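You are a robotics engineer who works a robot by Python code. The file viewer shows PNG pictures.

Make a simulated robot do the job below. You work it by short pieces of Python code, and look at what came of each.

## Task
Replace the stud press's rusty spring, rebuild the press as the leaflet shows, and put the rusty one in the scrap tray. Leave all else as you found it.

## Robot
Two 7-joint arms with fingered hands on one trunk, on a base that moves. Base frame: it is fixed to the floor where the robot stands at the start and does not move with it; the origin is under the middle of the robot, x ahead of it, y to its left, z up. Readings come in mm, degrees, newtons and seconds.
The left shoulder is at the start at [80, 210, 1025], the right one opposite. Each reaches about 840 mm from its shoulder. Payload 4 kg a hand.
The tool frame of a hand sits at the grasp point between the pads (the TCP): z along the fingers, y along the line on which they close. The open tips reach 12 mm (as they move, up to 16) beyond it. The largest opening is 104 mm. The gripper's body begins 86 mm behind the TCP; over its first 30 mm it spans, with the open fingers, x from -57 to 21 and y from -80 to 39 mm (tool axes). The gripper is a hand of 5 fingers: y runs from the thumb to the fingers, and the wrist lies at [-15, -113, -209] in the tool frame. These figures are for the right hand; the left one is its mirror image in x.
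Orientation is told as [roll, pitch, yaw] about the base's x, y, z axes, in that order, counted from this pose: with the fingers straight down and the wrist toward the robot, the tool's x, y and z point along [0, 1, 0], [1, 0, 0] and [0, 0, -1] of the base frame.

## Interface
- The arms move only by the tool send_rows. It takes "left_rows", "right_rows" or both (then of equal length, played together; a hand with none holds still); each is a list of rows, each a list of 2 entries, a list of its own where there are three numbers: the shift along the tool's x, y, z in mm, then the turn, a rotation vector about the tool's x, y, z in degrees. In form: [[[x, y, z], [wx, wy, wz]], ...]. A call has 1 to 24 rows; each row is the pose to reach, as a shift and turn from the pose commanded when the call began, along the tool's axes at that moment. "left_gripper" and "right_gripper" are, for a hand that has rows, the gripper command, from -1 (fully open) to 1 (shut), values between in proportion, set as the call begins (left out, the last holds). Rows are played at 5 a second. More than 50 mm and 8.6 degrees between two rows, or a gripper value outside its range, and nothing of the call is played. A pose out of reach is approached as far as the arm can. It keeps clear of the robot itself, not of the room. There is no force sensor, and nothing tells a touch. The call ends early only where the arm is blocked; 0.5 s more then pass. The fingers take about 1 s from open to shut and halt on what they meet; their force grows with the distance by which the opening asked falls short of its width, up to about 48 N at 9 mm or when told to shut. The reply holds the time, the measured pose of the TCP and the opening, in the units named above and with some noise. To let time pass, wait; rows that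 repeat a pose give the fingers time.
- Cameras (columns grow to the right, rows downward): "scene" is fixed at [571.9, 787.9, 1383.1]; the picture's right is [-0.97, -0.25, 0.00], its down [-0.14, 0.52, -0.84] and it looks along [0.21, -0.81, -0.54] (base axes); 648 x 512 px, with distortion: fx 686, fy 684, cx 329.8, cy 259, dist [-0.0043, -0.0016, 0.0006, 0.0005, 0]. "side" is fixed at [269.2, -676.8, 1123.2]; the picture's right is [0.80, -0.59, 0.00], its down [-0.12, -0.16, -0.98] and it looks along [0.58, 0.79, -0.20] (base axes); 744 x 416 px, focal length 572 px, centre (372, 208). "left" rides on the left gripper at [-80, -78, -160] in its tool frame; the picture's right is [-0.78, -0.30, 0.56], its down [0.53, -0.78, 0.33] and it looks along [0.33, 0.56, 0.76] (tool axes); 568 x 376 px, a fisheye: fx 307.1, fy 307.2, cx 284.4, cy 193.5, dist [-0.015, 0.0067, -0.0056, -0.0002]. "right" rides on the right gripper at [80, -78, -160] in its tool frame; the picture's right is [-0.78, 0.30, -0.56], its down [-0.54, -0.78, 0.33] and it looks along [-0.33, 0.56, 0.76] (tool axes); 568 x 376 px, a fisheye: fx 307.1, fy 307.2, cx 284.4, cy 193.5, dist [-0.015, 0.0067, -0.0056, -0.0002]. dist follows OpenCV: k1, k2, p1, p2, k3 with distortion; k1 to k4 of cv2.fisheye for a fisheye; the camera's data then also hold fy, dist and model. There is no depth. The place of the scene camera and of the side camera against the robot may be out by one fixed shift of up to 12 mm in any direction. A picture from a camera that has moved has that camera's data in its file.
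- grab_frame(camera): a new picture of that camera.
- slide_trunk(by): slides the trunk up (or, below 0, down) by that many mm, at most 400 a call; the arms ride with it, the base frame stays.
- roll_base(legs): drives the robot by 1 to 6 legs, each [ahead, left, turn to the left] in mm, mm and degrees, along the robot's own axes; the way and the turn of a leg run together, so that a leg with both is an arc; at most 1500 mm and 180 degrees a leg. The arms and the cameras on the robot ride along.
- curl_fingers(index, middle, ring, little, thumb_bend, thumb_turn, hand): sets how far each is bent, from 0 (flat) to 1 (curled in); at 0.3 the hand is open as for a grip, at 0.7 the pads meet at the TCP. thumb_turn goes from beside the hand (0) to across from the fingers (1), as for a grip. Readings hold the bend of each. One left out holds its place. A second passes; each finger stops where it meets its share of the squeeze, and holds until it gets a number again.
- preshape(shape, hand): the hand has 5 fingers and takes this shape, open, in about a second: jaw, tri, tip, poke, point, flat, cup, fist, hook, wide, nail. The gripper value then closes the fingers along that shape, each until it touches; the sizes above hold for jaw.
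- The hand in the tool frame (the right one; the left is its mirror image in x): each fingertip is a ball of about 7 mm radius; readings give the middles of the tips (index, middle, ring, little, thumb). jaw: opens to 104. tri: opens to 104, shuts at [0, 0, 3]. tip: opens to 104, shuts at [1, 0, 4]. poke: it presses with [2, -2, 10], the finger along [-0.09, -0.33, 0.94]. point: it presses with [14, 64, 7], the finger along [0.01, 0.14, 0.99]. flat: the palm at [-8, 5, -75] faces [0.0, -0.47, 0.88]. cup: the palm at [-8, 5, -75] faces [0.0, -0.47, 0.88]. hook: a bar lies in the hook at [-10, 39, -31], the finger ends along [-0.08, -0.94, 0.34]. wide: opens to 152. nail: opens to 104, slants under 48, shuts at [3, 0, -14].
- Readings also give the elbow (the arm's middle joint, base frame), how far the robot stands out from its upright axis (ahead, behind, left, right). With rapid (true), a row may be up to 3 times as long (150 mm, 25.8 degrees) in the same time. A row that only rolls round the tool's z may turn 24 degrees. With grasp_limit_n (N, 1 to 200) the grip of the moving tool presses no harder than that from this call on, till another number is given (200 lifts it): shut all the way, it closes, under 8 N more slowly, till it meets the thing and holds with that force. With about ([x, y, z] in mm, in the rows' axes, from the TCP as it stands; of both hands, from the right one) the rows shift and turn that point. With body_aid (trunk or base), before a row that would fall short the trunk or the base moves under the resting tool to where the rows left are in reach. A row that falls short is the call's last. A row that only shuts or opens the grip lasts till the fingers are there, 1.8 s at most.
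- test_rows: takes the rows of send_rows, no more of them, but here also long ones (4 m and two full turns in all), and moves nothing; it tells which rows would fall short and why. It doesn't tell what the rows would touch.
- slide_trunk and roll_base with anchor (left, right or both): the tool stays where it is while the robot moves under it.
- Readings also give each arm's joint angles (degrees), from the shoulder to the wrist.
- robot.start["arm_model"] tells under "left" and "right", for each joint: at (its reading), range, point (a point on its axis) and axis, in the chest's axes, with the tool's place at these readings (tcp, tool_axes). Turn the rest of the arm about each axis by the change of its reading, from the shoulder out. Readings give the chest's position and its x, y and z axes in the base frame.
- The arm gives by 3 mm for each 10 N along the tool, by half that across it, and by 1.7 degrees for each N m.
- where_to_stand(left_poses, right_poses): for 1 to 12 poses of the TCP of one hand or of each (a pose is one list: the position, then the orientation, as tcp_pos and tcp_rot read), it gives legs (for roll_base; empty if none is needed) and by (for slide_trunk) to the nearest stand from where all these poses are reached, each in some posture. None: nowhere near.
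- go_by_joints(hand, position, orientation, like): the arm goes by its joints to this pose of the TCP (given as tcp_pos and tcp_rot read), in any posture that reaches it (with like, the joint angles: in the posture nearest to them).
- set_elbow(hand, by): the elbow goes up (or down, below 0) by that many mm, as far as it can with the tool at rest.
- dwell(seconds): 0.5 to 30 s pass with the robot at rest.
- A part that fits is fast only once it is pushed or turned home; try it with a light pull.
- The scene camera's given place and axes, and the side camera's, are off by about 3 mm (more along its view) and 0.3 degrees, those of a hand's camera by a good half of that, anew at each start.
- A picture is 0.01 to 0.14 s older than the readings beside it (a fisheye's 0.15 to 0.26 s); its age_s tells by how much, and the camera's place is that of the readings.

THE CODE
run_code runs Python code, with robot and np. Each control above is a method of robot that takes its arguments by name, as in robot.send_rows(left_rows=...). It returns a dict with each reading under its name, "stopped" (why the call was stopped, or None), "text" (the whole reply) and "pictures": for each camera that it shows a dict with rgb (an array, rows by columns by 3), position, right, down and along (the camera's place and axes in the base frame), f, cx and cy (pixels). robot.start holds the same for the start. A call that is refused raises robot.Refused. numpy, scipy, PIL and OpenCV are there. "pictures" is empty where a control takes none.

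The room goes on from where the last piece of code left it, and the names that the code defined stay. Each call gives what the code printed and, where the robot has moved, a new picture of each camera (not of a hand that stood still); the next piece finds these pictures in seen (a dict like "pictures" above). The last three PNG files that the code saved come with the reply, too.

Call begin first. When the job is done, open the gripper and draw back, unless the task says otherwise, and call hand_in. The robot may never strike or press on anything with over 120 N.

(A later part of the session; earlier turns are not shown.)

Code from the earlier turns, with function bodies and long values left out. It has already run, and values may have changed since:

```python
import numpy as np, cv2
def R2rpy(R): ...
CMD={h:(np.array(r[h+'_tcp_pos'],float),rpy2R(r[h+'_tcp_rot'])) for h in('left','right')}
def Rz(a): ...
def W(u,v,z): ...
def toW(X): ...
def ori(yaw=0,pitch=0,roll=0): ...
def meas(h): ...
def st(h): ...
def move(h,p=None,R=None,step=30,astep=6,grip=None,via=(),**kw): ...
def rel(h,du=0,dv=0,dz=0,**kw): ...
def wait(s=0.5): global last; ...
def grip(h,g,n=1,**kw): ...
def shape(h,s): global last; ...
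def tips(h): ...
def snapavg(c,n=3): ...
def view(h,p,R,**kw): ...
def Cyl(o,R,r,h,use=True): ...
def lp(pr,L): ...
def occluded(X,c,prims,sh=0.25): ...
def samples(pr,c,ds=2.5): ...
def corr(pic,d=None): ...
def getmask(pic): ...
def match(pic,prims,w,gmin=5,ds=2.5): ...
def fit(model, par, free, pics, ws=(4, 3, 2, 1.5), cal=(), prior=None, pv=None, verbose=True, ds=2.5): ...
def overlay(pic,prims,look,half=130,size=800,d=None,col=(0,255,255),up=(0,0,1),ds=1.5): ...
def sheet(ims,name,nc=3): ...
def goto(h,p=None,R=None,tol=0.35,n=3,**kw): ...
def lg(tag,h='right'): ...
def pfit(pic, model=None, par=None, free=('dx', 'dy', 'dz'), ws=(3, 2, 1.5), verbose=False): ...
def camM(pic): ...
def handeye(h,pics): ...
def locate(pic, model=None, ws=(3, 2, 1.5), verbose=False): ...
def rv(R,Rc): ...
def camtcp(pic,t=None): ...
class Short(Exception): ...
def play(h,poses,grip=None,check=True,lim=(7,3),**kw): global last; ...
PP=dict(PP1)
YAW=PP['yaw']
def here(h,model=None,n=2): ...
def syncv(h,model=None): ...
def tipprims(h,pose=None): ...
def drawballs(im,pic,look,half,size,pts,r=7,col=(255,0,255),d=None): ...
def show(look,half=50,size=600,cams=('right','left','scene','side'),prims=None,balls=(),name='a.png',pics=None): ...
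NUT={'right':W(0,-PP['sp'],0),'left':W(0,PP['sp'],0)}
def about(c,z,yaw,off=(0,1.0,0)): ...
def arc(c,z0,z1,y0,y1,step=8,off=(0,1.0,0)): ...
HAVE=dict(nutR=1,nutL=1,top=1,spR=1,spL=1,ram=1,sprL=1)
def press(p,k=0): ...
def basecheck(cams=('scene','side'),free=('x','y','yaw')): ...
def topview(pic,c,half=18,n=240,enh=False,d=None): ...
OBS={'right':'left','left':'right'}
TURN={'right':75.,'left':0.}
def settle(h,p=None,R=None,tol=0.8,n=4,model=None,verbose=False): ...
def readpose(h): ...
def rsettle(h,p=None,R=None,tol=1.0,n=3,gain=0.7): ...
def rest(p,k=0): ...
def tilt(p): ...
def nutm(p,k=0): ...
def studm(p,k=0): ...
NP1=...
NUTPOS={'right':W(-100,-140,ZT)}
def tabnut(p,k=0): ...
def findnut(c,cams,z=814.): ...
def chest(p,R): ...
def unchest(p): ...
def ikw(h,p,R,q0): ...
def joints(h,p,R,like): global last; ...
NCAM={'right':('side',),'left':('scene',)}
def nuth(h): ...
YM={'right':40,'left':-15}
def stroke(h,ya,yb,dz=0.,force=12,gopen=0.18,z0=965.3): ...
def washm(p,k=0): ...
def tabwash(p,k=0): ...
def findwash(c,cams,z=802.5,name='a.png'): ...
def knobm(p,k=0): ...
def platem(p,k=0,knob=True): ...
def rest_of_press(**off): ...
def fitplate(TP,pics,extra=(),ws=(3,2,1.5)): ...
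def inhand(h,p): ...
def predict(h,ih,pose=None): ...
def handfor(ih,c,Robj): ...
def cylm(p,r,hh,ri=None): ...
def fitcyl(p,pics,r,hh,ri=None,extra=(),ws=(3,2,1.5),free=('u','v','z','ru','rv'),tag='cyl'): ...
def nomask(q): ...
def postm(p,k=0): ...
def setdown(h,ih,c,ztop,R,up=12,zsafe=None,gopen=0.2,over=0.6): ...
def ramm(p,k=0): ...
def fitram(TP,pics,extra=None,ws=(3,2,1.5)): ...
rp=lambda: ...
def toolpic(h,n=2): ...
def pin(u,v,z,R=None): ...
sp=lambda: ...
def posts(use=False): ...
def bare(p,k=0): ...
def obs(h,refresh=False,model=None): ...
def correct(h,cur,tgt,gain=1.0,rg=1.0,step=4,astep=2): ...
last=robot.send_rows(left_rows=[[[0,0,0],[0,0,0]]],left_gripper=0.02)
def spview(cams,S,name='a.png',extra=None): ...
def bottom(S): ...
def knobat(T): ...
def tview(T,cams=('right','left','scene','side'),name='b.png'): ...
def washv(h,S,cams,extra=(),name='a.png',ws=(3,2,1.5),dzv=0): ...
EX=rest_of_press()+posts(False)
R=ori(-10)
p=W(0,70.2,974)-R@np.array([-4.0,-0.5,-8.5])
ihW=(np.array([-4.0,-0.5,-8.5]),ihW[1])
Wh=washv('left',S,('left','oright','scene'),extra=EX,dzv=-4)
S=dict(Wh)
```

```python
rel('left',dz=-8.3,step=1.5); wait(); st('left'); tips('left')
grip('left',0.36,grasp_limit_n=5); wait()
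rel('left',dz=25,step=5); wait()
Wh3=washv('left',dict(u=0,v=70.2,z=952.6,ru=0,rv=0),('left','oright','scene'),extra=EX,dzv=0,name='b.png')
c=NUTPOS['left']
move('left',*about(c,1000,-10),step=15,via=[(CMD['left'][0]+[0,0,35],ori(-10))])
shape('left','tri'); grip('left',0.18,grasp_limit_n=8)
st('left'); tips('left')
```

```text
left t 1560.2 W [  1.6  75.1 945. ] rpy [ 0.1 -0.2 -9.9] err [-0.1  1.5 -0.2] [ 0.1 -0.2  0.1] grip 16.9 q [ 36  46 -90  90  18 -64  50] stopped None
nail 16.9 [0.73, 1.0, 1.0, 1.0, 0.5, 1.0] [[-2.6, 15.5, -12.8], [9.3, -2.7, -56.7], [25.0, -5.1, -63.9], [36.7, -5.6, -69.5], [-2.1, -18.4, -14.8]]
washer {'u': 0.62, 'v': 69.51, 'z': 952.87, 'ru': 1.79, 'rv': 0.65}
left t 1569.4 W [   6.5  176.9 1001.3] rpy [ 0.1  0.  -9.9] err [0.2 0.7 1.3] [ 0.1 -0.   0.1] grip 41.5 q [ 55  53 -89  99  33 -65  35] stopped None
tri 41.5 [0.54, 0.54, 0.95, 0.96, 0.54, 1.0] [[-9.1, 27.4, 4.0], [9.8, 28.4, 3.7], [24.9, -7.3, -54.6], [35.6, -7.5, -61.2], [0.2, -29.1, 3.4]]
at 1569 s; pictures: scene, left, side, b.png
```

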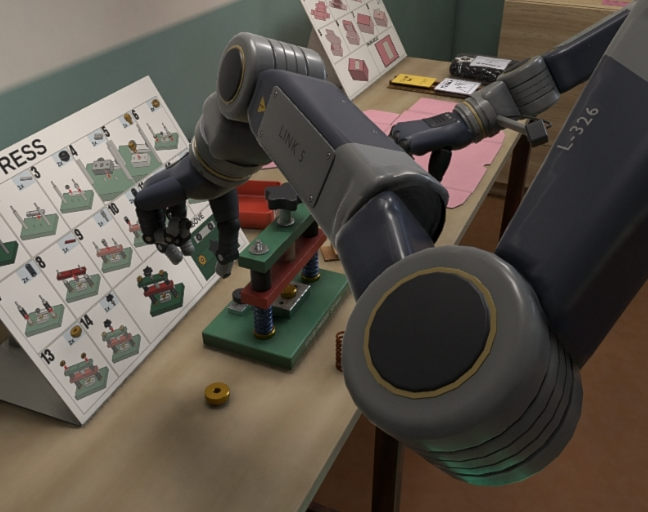

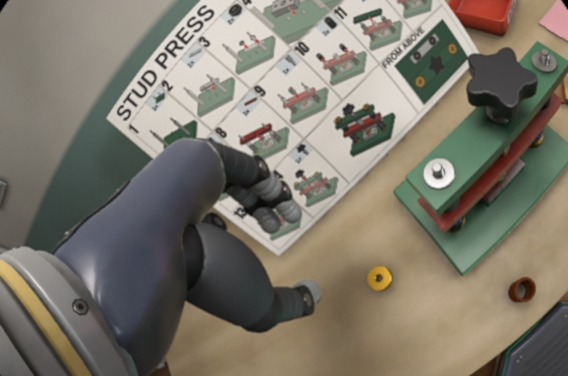

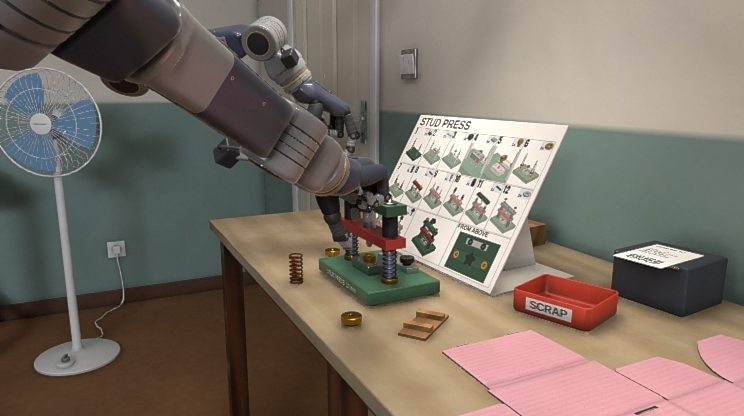

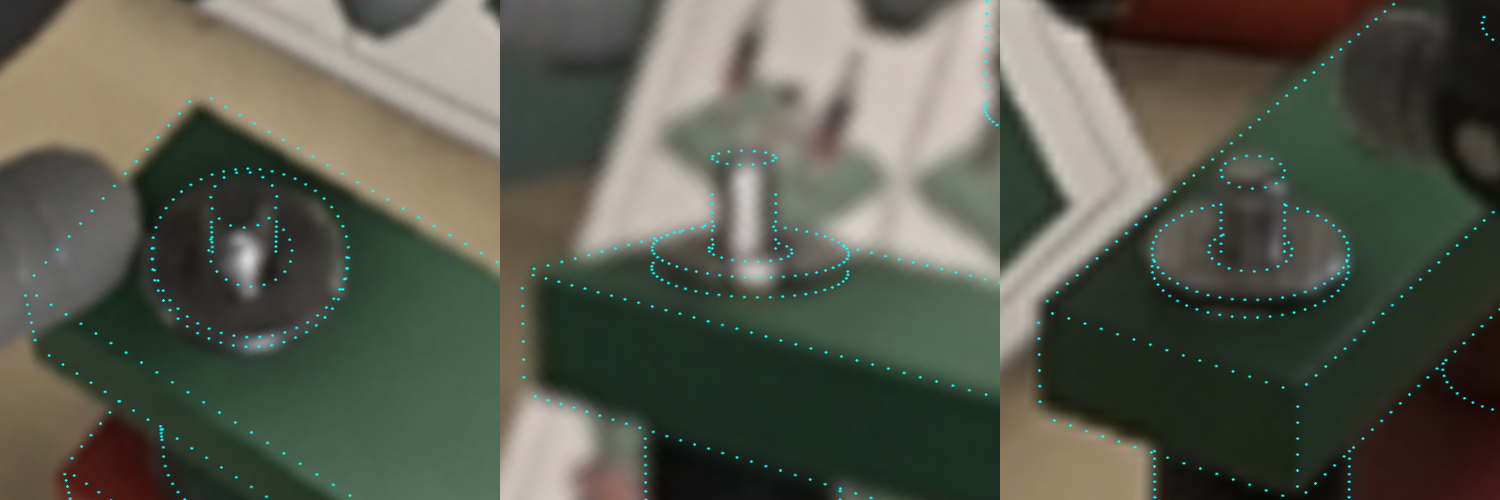

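```python
move('left',*about(c,860,-10),step=20); print(rsettle('left')); st('left')
NL=findnut(c,('left','scene','side'))
c=W(NL['u'],NL['v'],800); NUTPOS['left']=c
move('left',*about(c,828,-10),step=10); print(rsettle('left'))
move('left',*about(c,812.3,-10),step=4); print(rsettle('left')); st('left')
grip('left',1,grasp_limit_n=8); wait(); tips('left')
rel('left',dz=30,step=8); wait(); tips('left'); st('left')
def nutv(S,cams,extra=(),name='a.png',ws=(3,2,1.5),dzv=-8,half=35):
    pics=[obs(k[1:]) if k[0]=='o' else snapavg(k,2) for k in cams]
    mod=lambda p,k=0: nutm(dict(NP1,**p))
    S,_,_=fit(lambda p,k:mod(p)+list(extra),{k:S[k] for k in ('u','v','z','ru','rv')},['u','v','z','ru','rv'],pics,ws=ws,verbose=False,ds=1.5,prior=dict(ru=4,rv=4))
    b=toW(W(S['u'],S['v'],S['z'])-tilt(S)[:,2]*14)
    print('nut',{k:round(float(v),2) for k,v in S.items()},'bottom',b.round(2))
    sheet([overlay(q,mod(S)+[(a,o,R,s,True) for a,o,R,s,u in extra],W(S['u'],S['v'],S['z']+dzv),half=half,size=500) for q in pics],name,nc=2 if len(pics)==4 else 3)
    return S,b
N1,b=nutv(dict(u=NL['u'],v=NL['v'],z=844,ru=0,rv=0),('left','scene','side'),name='b.png',ws=(4,3,2,1.5))
ihN=inhand('left',N1); print(ihN[0])
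```

```text
[-0.18  0.27 -2.26]
left t 1574.2 W [  6.3 176.8 858.7] rpy [ 0.1  0.  -9.9] err [ 0.   0.7 -1.3] [ 0.1 -0.   0.1] grip 42.5 q [ 56  40 -98  80  20 -44  34] stopped None
rms [(65, 0.62), (120, 0.34), (139, 0.36)]
{'u': 7.31, 'v': 175.11, 'z': 813.22}
[ 0.08 -0.92  0.13]
[ 0.    0.32 -0.55]
left t 1579.5 W [  6.3 175.8 811.5] rpy [ 0.1 -0.1 -9.9] err [-0.1  0.5 -0.8] [ 0.1 -0.1  0.1] grip 42.5 q [ 53  37 -98  71  17 -37  35] stopped None
tri 23.7 [0.61, 0.62, 1.0, 1.0, 0.6, 1.0] [[-7.8, 17.7, 4.4], [9.8, 18.0, 4.9], [24.5, -6.7, -64.4], [35.9, -7.3, -69.4], [-1.1, -20.0, 2.7]]
tri 25.0 [0.62, 0.62, 1.0, 1.0, 0.59, 1.0] [[-7.8, 17.7, 4.4], [9.8, 18.0, 4.9], [24.8, -3.9, -65.5], [36.3, -4.7, -71.3], [-0.2, -19.2, 2.0]]
left t 1583.5 W [  5.1 174.1 841.5] rpy [ 0.1  0.  -9.9] err [-1.2 -1.2 -0.8] [ 0.1 -0.   0.1] grip 25.0 q [ 54  39 -99  77  19 -42  36] stopped None
nut {'u': 6.69, 'v': 174.11, 'z': 842.71, 'ru': 1.39, 'rv': 1.82} bottom [  6.25 174.45 828.72]
[ 0.36  1.43 -1.31]
at 1583 s; pictures: scene, left, side, a.png, b.png
```

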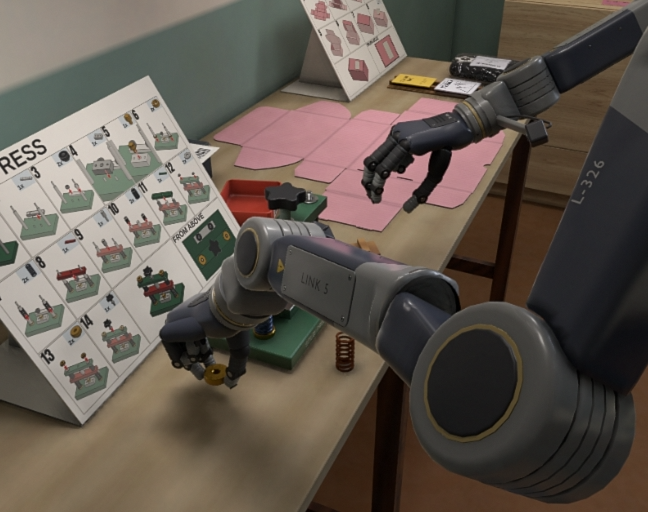

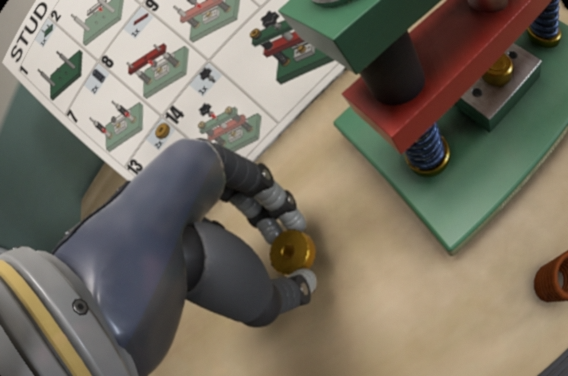

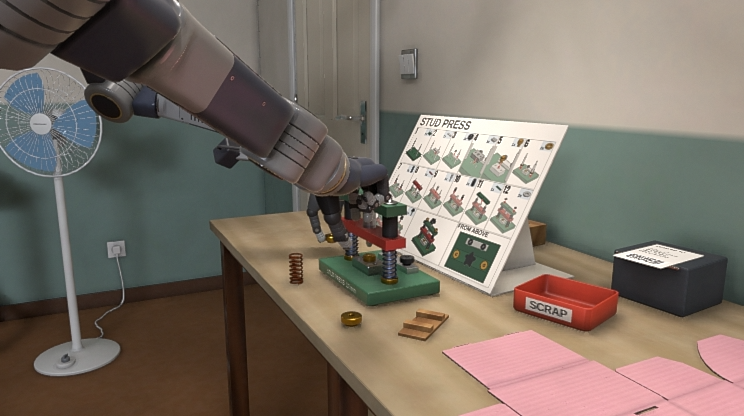

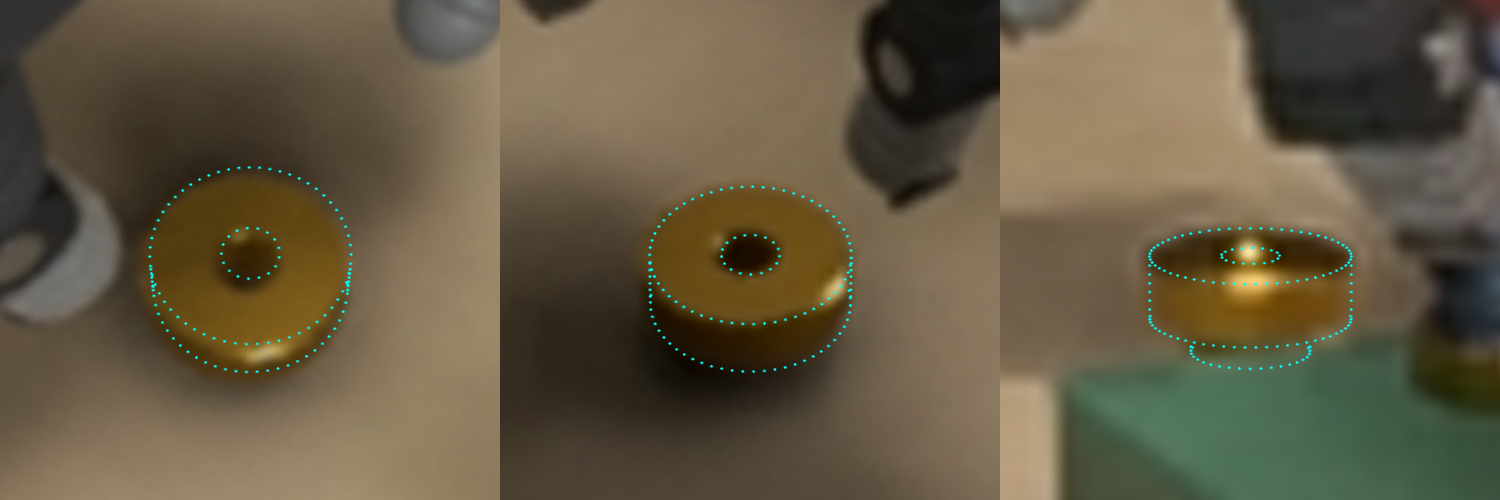

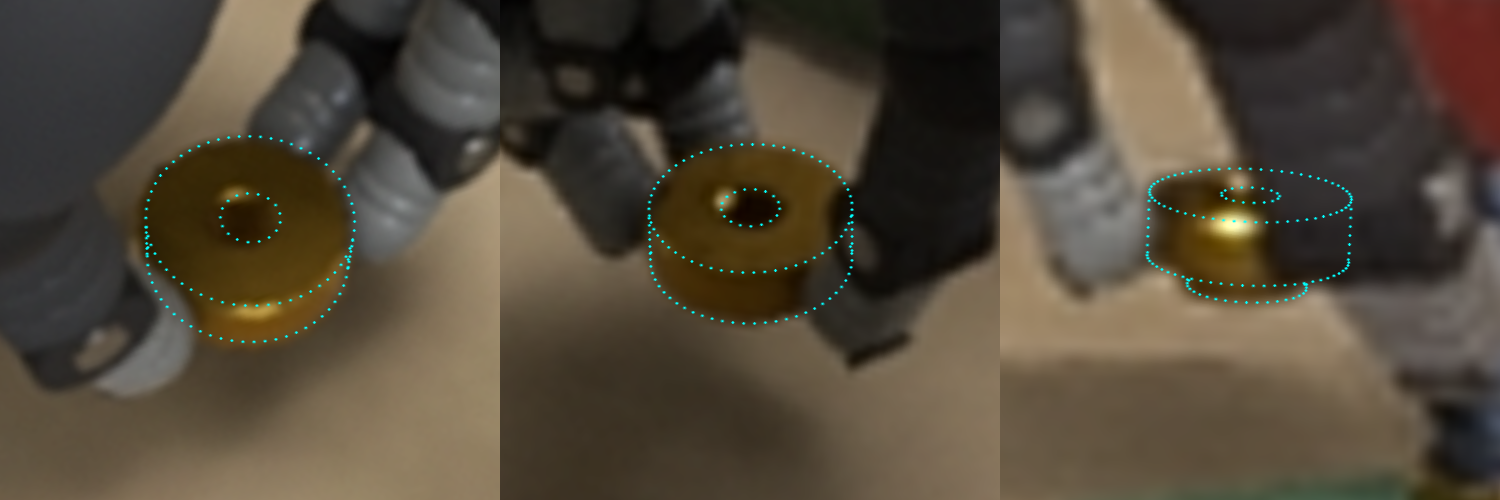

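```python
R=ori(0)
move('left',CMD['left'][0]*[1,1,0]+[0,0,1005],step=20)
p=W(0,70.2,984)-R@np.array([0.2,1.0,-1.5])
move('left',p+[0,0,20],R,step=15); move('left',p,R,step=6); print(rsettle('left')); st('left'); tips('left')
EX=rest_of_press()+posts(False)
obs('right',True,lambda p:press(p))
N2,b=nutv(dict(u=0,v=70.2,z=984,ru=1,rv=1),('left','oright','scene'),extra=EX,ws=(4,3,2,1.5),dzv=-14)
```

```text
[ 0.28 -0.28 -0.77]
left t 1590.7 W [ -1.4  70.4 982.9] rpy [-0.   0.1  0.2] err [-0.4  0.4  0.4] [-0.   0.1  0.2] grip 21.1 q [ 32  48 -86  94  16 -77  61] stopped None
tri 21.1 [0.62, 0.62, 1.0, 1.0, 0.62, 1.0] [[-9.1, 18.1, 3.9], [8.9, 17.6, 4.1], [24.8, -3.9, -65.5], [36.3, -4.7, -71.3], [-0.8, -20.2, 2.8]]
nut {'u': -0.38, 'v': 69.59, 'z': 982.5, 'ru': 0.65, 'rv': -0.3} bottom [ -0.3   69.74 968.51]
at 1591 s; pictures: scene, left, side, a.png
```

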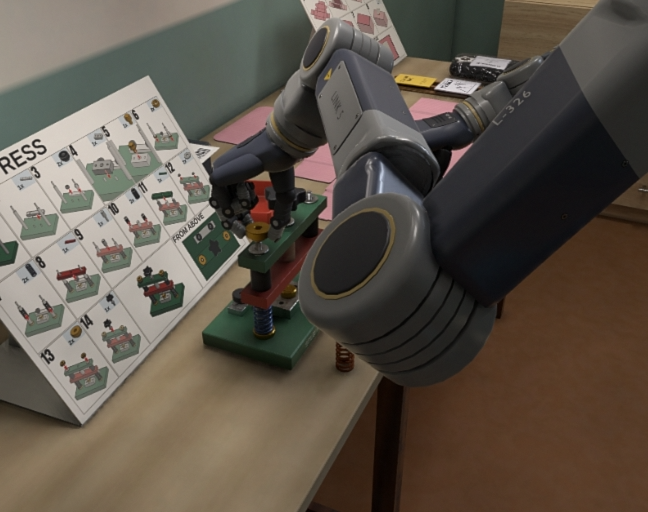

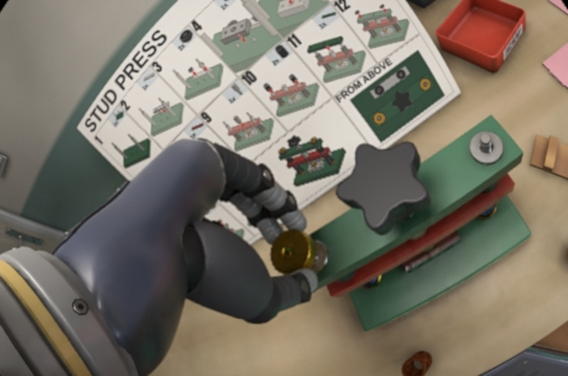

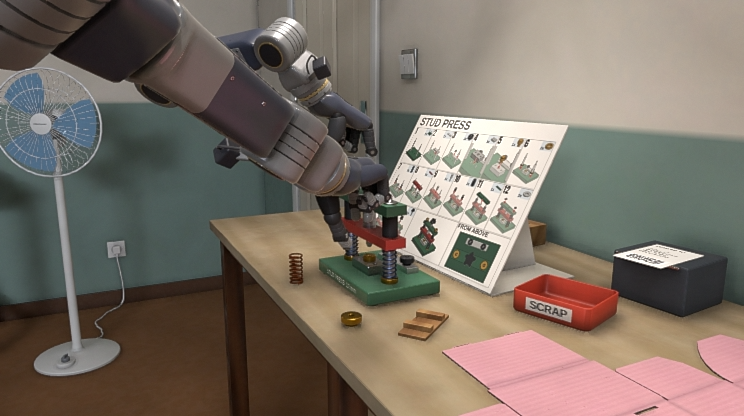

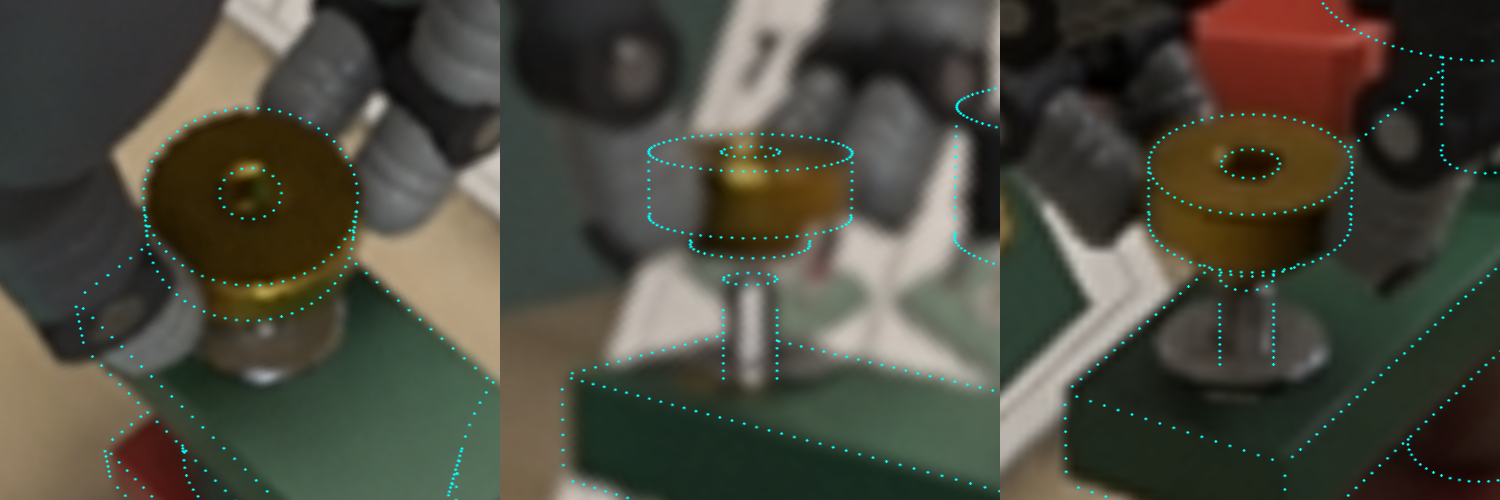

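```python
rel('left',du=0.4,dv=0.3,dz=-2,step=1.5); rel('left',dz=-5.5,step=1.1); wait(); st('left'); tips('left')
N3,b=nutv(dict(N2,u=0,v=70,z=N2['z']-7.5),('left','oright','scene'),extra=EX,dzv=-10)
```

```text
left t 1593.9 W [ -1.4  69.5 974. ] rpy [-0.1  0.1  0.2] err [-0.8 -0.8 -1. ] [-0.1  0.1  0.2] grip 22.5 q [ 32  47 -86  94  16 -76  61] stopped None
tri 22.5 [0.62, 0.61, 1.0, 1.0, 0.61, 1.0] [[-9.3, 18.0, 4.1], [8.9, 17.6, 4.1], [24.8, -3.9, -65.5], [36.3, -4.7, -71.3], [-0.6, -19.5, 2.8]]
nut {'u': 0.15, 'v': 70.24, 'z': 975.76, 'ru': -1.34, 'rv': -1.62} bottom [  0.54  69.91 961.77]
at 1594 s; pictures: scene, left, side, a.png
```

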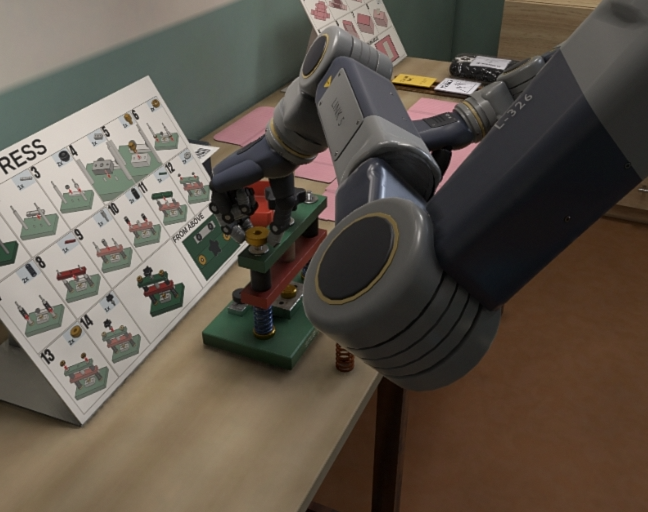

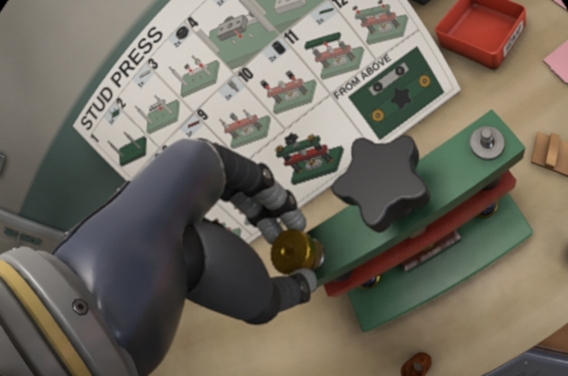

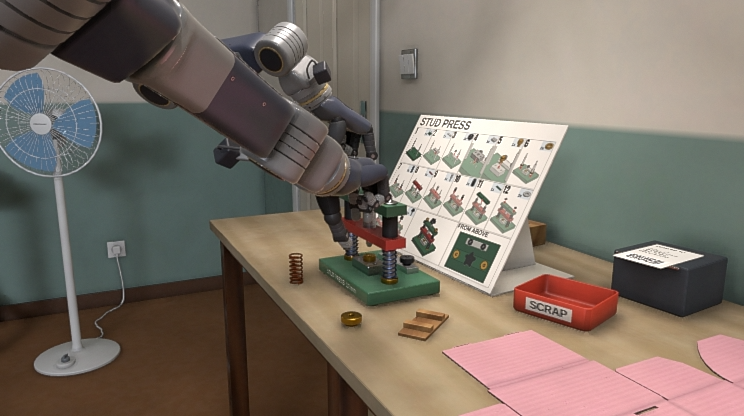

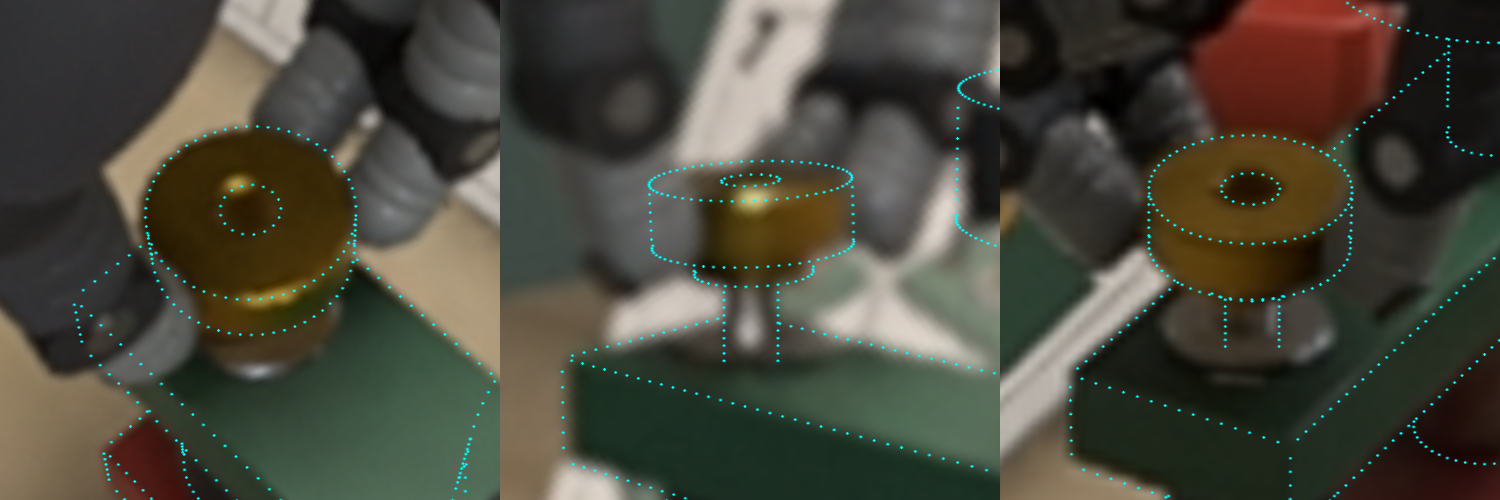

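```python
rel('left',dz=-4.6,step=1.0); wait(); st('left'); tips('left')
N4,b=nutv(dict(N3,z=971.7),('left','oright','scene'),extra=EX,dzv=-8)
print(YM,OBS,NCAM)
```

```text
left t 1595.7 W [ -0.6  70.8 971.1] rpy [-0.1  0.1  0.2] err [-0.   0.5  0.7] [-0.1  0.1  0.2] grip 22.8 q [ 32  48 -87  93  16 -75  61] stopped None
tri 22.8 [0.62, 0.61, 1.0, 1.0, 0.61, 1.0] [[-9.3, 18.0, 4.1], [8.9, 17.6, 4.1], [24.8, -3.9, -65.5], [36.3, -4.7, -71.3], [-0.6, -19.5, 2.8]]
nut {'u': 0.06, 'v': 69.83, 'z': 972.41, 'ru': -1.02, 'rv': 0.92} bottom [ -0.17  69.58 958.41]
{'right': 40, 'left': -15} {'right': 'left', 'left': 'right'} {'right': ('side',), 'left': ('scene',)}
at 1596 s; pictures: scene, left, side, a.png
```

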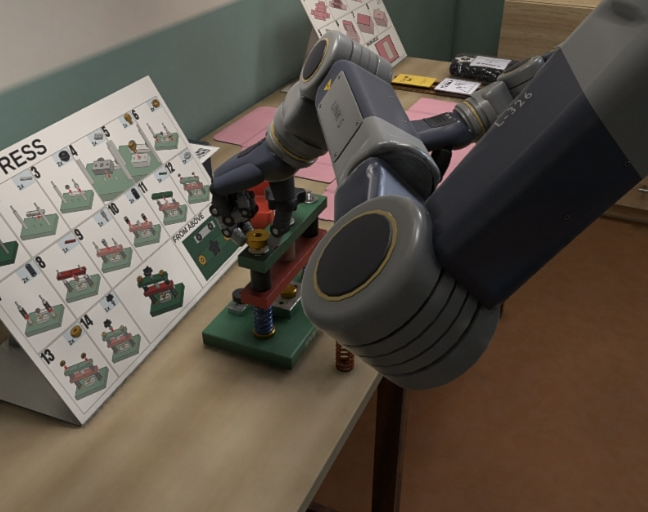

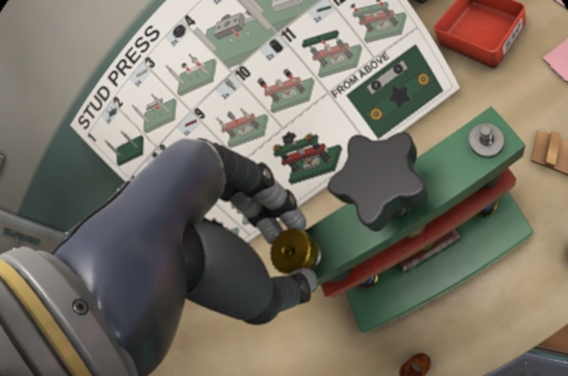

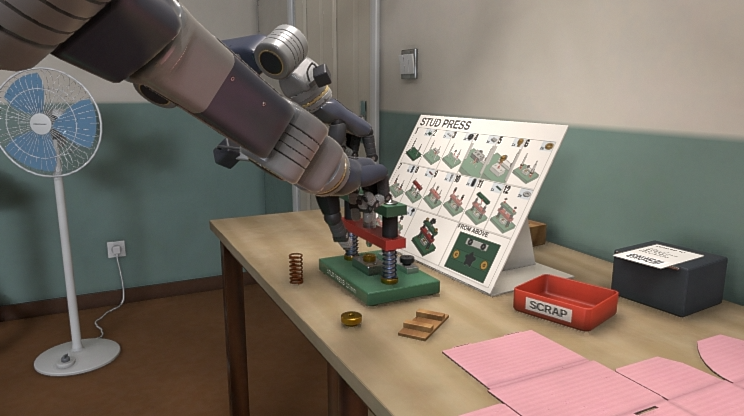

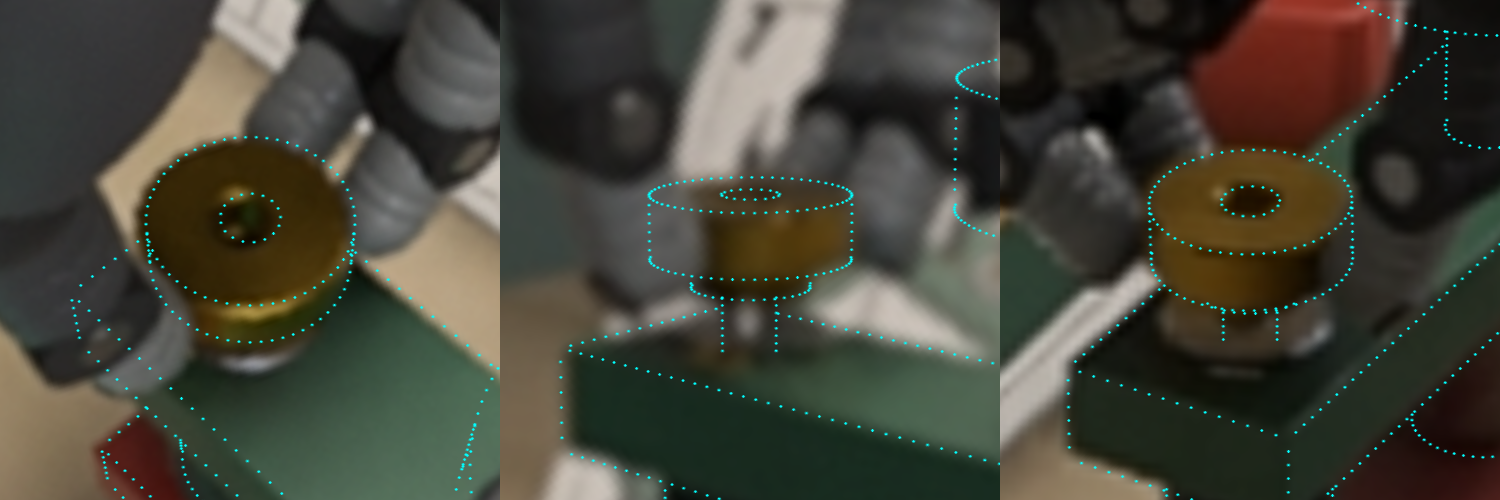

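```python
z=CMD['left'][0][2]-0.6
play('left',[about(NUT['left'],z,0)]); play('left',arc(NUT['left'],z,z-0.3,0,-38,step=6)); st('left')
grip('left',0.18,grasp_limit_n=12)
HAVE['nutL']=1; PP['dnL']=5.0; TURN['left']=-38
play('left',arc(NUT['left'],z-0.3,970.3,-38,-15,step=8)); wait(); print('rise',nuth('left'))
for i in range(4): stroke('left',42,-38,dz=-0.7,force=12)
show(W(0,70,962),half=35,size=500,cams=('left','right','scene'),pics={'right':obs('right')})
```

```text
left t 1597.9 W [ -0.2  71.3 970.5] rpy [ -0.1  -0.4 -37.8] err [0.6 0.5 1. ] [-0.3 -0.3  0.2] grip 24.3 q [ 41  57 -94  90  47 -50  16] stopped None
rise 5.018667996407739
turned -118 rise 4.86 w 24.6 21.8 err0 [-0.3  0.1 -0.5] err1 [0.1 0.3 0.5] lag 0.2
turned -198 rise 4.70 w 21.5 21.3 err0 [-0.8  0.4  0.4] err1 [0.1 0.6 0.3] lag -0.2
turned -278 rise 4.25 w 21.4 21.7 err0 [ 0.3  0.2 -0.1] err1 [-0.7  0.7  0.2] lag -0.1
turned -358 rise 4.04 w 24.6 23.6 err0 [-0.4 -0.5  0.3] err1 [-0.4  0.7  1.2] lag -0.1
at 1647 s; pictures: scene, left, side, a.png
```

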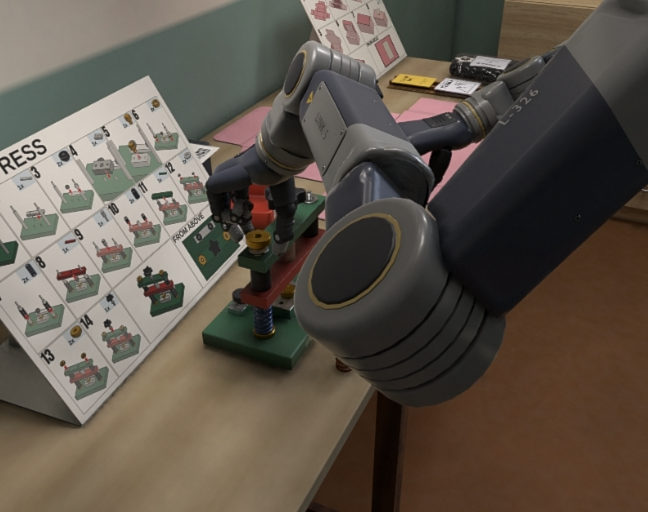

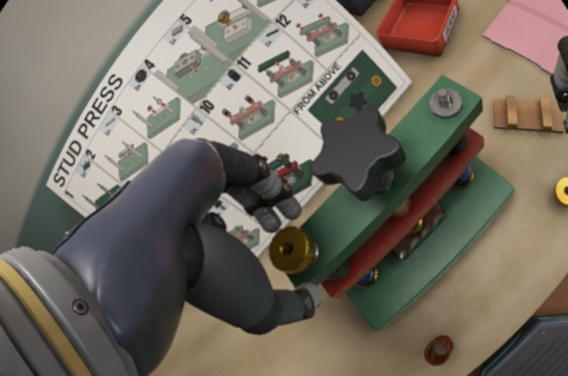

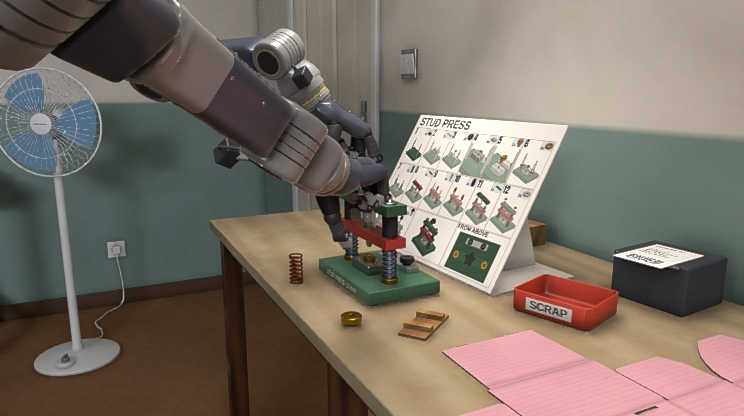

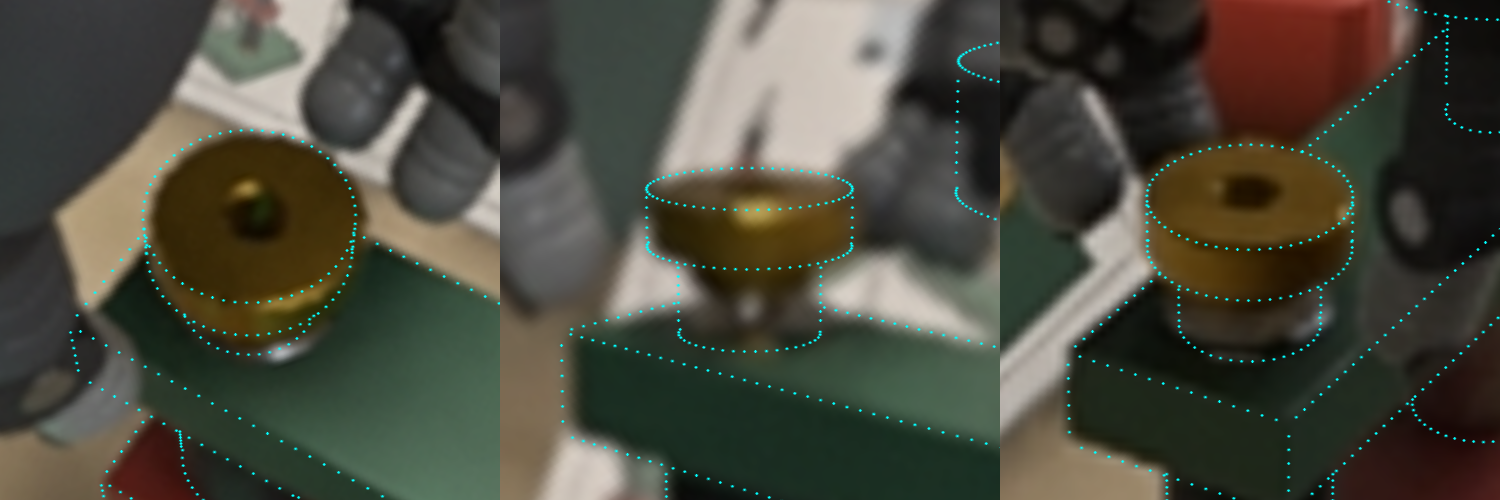

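```python
for i in range(12):
    d=stroke('left',42,-38,dz=-0.5,force=12)
    if d<0.7: break
show(W(0,70,962),half=35,size=500,cams=('left','right','scene'),pics={'right':obs('right')})
```

```text
turned -438 rise 3.75 w 25.0 21.9 err0 [ 0.5 -0.   0.1] err1 [ 1.1 -1.9  0.6] lag -0.0
turned -518 rise 3.31 w 22.3 21.3 err0 [-0.1 -0.2  0.8] err1 [ 1.4 -0.5  1.3] lag -0.1
turned -598 rise 3.15 w 25.7 23.5 err0 [ 1.6 -0.4  0.5] err1 [-0.6  0.4  1.3] lag 0.1
turned -678 rise 2.89 w 24.7 22.9 err0 [ 0.9 -0.5 -0.3] err1 [ 0.3 -0.2  0.5] lag -0.0
turned -758 rise 2.86 w 25.3 23.4 err0 [0.1 0.3 0.9] err1 [ 0.8 -0.9  1.3] lag 0.3
turned -838 rise 2.61 w 23.4 23.3 err0 [1.8 0.1 0.4] err1 [0.8 1.1 2.2] lag -0.1
turned -918 rise 2.35 w 24.9 23.9 err0 [-0.4 -0.6 -0.4] err1 [ 0.1  1.5 -0.6] lag 0.1
turned -998 rise 1.87 w 25.5 24.6 err0 [0.3 0.5 0.3] err1 [0.9 0.6 1.5] lag -0.0
turned -1078 rise 1.34 w 21.5 21.1 err0 [ 0.5 -0.4  0.7] err1 [ 0.2 -1.3  1.2] lag -0.0
turned -1158 rise 1.09 w 21.0 18.4 err0 [-1.  -0.1 -0.3] err1 [ 0.6 -1.5 -0.3] lag 0.6
turned -1238 rise 0.92 w 22.3 22.4 err0 [-0.  -0.2 -0.6] err1 [ 0.5 -0.9  0.3] lag 0.3
turned -1318 rise 0.67 w 23.5 23.1 err0 [-0.6  0.4  0.5] err1 [0.6 1.8 0.1] lag 0.1
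at 1786 s; pictures: scene, left, side, a.png
```

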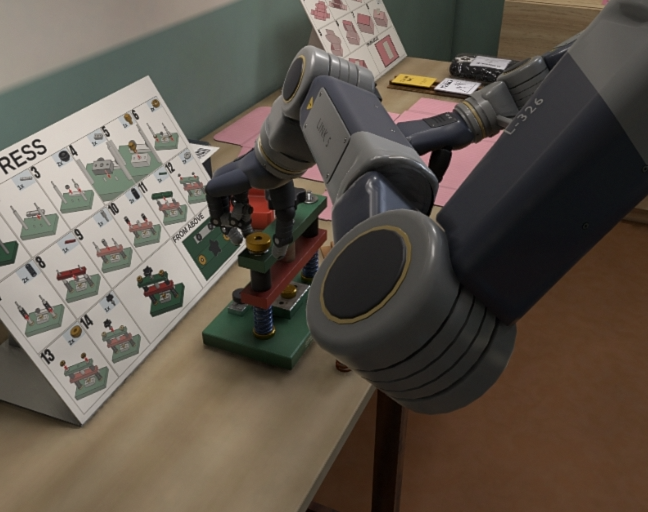

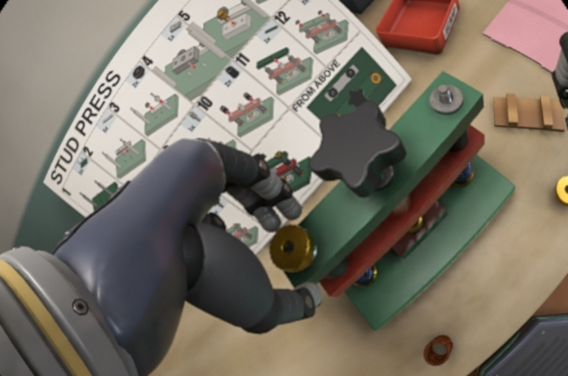

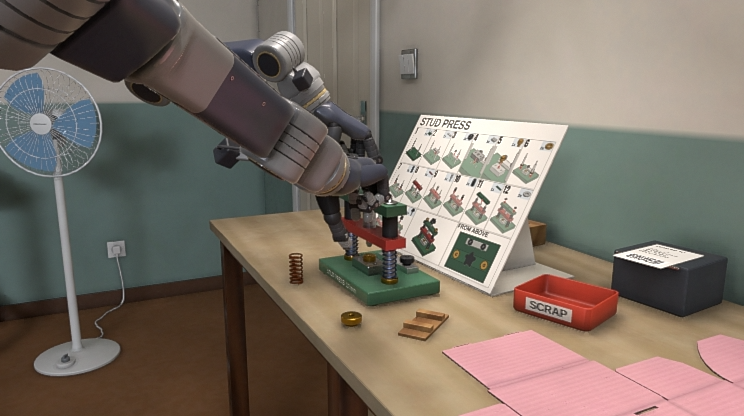

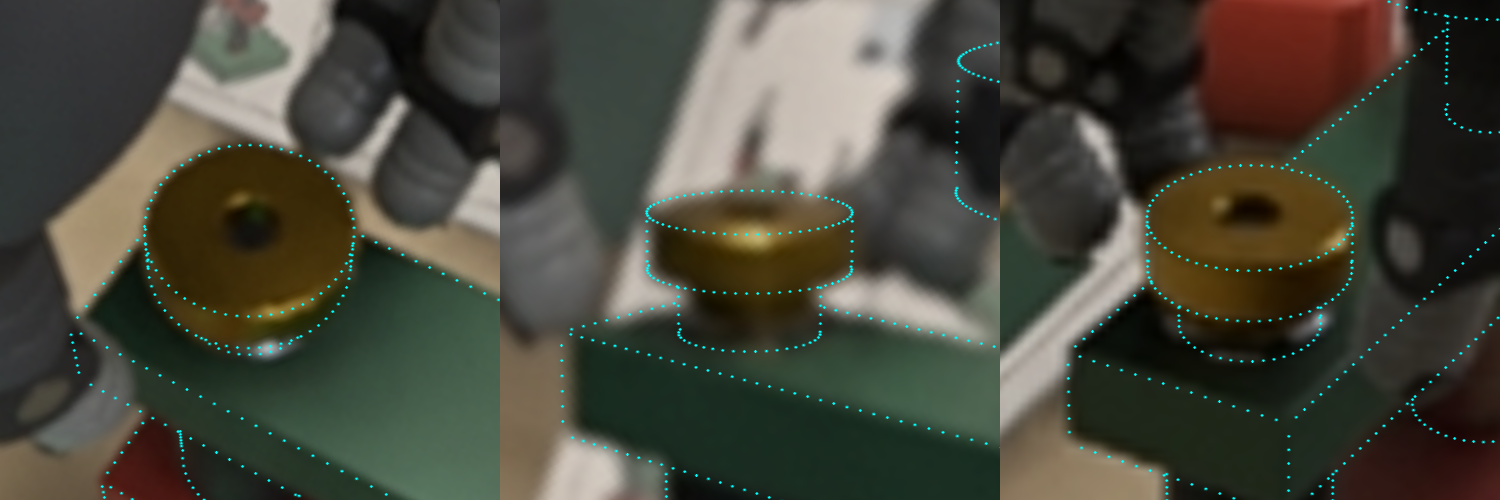

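```python
def stroke2(h,ya,yb,dz=-0.3,force=12,gopen=0.18,z0=965.3,nseg=2,look=None):
    n='dnR' if h=='right' else 'dnL'; z=z0+max(PP[n],0)
    y0=R2rpy(Rz(-YAW)@CMD[h][1])[2]
    play(h,arc(NUT[h],z,z,y0,ya,step=8)); e0=rsettle(h)
    grip(h,1,grasp_limit_n=force); T=np.array(last[h+'_fingertips']); print('  start',last[h+'_grip_width'],T[[0,1,4]].tolist())
    for k in range(nseg):
        a=ya+(yb-ya)*k/nseg; b=ya+(yb-ya)*(k+1)/nseg
        play(h,arc(NUT[h],z+dz*k/nseg,z+dz*(k+1)/nseg,a,b,step=5)); T=np.array(last[h+'_fingertips'])
        print('  at',round(b),last[h+'_grip_width'],T[[0,1,4]].tolist(),'lag %.1f'%(R2rpy(Rz(-YAW)@meas(h)[1])[2]-b),(toW(meas(h)[0])-toW(CMD[h][0])).round(1))
    grip(h,gopen); TURN[h]+=yb-ya
    if abs(YM[h]-yb)>1: play(h,arc(NUT[h],z+dz,z+dz,yb,YM[h],step=8))
    wait(); d=nuth(h); print('turned',TURN[h],'rise %.2f'%d)
    PICS.append((TURN[h],snapavg(h,3)))
    return d
PICS=[]
for i in range(4): stroke2('left',42,-38,force=12)
sheet([overlay(q,[],W(0,70,964),half=22,size=450) for t,q in PICS],'a.png',nc=4)
```

```text
start 22.4 [[-8.5, 17.5, 5.4], [9.1, 18.3, 4.4], [0.2, -20.7, 2.9]]
  at 2 21.1 [[-9.7, 17.1, 3.7], [9.1, 17.4, 4.1], [0.2, -20.7, 2.9]] lag 0.3 [1. 1. 2.]
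  at -38 20.2 [[-9.4, 18.3, 5.0], [9.1, 17.4, 4.1], [0.2, -20.7, 2.9]] lag 0.1 [1.1 0.3 0.2]
turned -1398 rise 0.46
  start 22.1 [[-8.9, 17.8, 4.0], [8.8, 17.7, 4.0], [-0.6, -18.8, 2.9]]
  at 2 23.0 [[-7.6, 17.7, 4.2], [8.8, 17.7, 4.0], [-0.9, -18.2, 3.0]] lag 0.3 [-0.   0.5  1.2]
  at -38 22.6 [[-9.9, 18.1, 3.4], [9.8, 18.2, 3.7], [-0.9, -18.2, 3.0]] lag 0.5 [-0.2 -0.2  1.1]
turned -1478 rise 0.17
  start 22.1 [[-9.1, 17.7, 3.6], [9.3, 19.1, 3.9], [-0.2, -19.4, 3.3]]
  at 2 21.2 [[-10.3, 18.0, 4.2], [9.0, 16.9, 4.3], [-2.5, -18.9, 3.4]] lag 0.2 [ 0.5 -0.8 -0.7]
  at -38 19.3 [[-8.0, 20.0, 5.4], [8.2, 15.4, 4.1], [0.7, -18.2, 3.1]] lag 0.5 [3.7 3.7 1. ]
turned -1558 rise 0.28
  start 24.3 [[-9.1, 19.4, 4.0], [8.7, 19.2, 4.7], [-0.1, -19.8, 3.6]]
  at 2 21.9 [[-9.5, 16.6, 3.5], [8.7, 19.2, 4.7], [-5.8, -17.7, 3.1]] lag 0.4 [ 0.7 -2.5  1.6]
  at -38 22.4 [[-8.6, 18.4, 4.7], [8.3, 16.7, 2.7], [5.0, -18.2, 1.6]] lag 0.2 [2.4 2.  0.1]
turned -1638 rise 0.18
at 1835 s; pictures: scene, side, a.png
```

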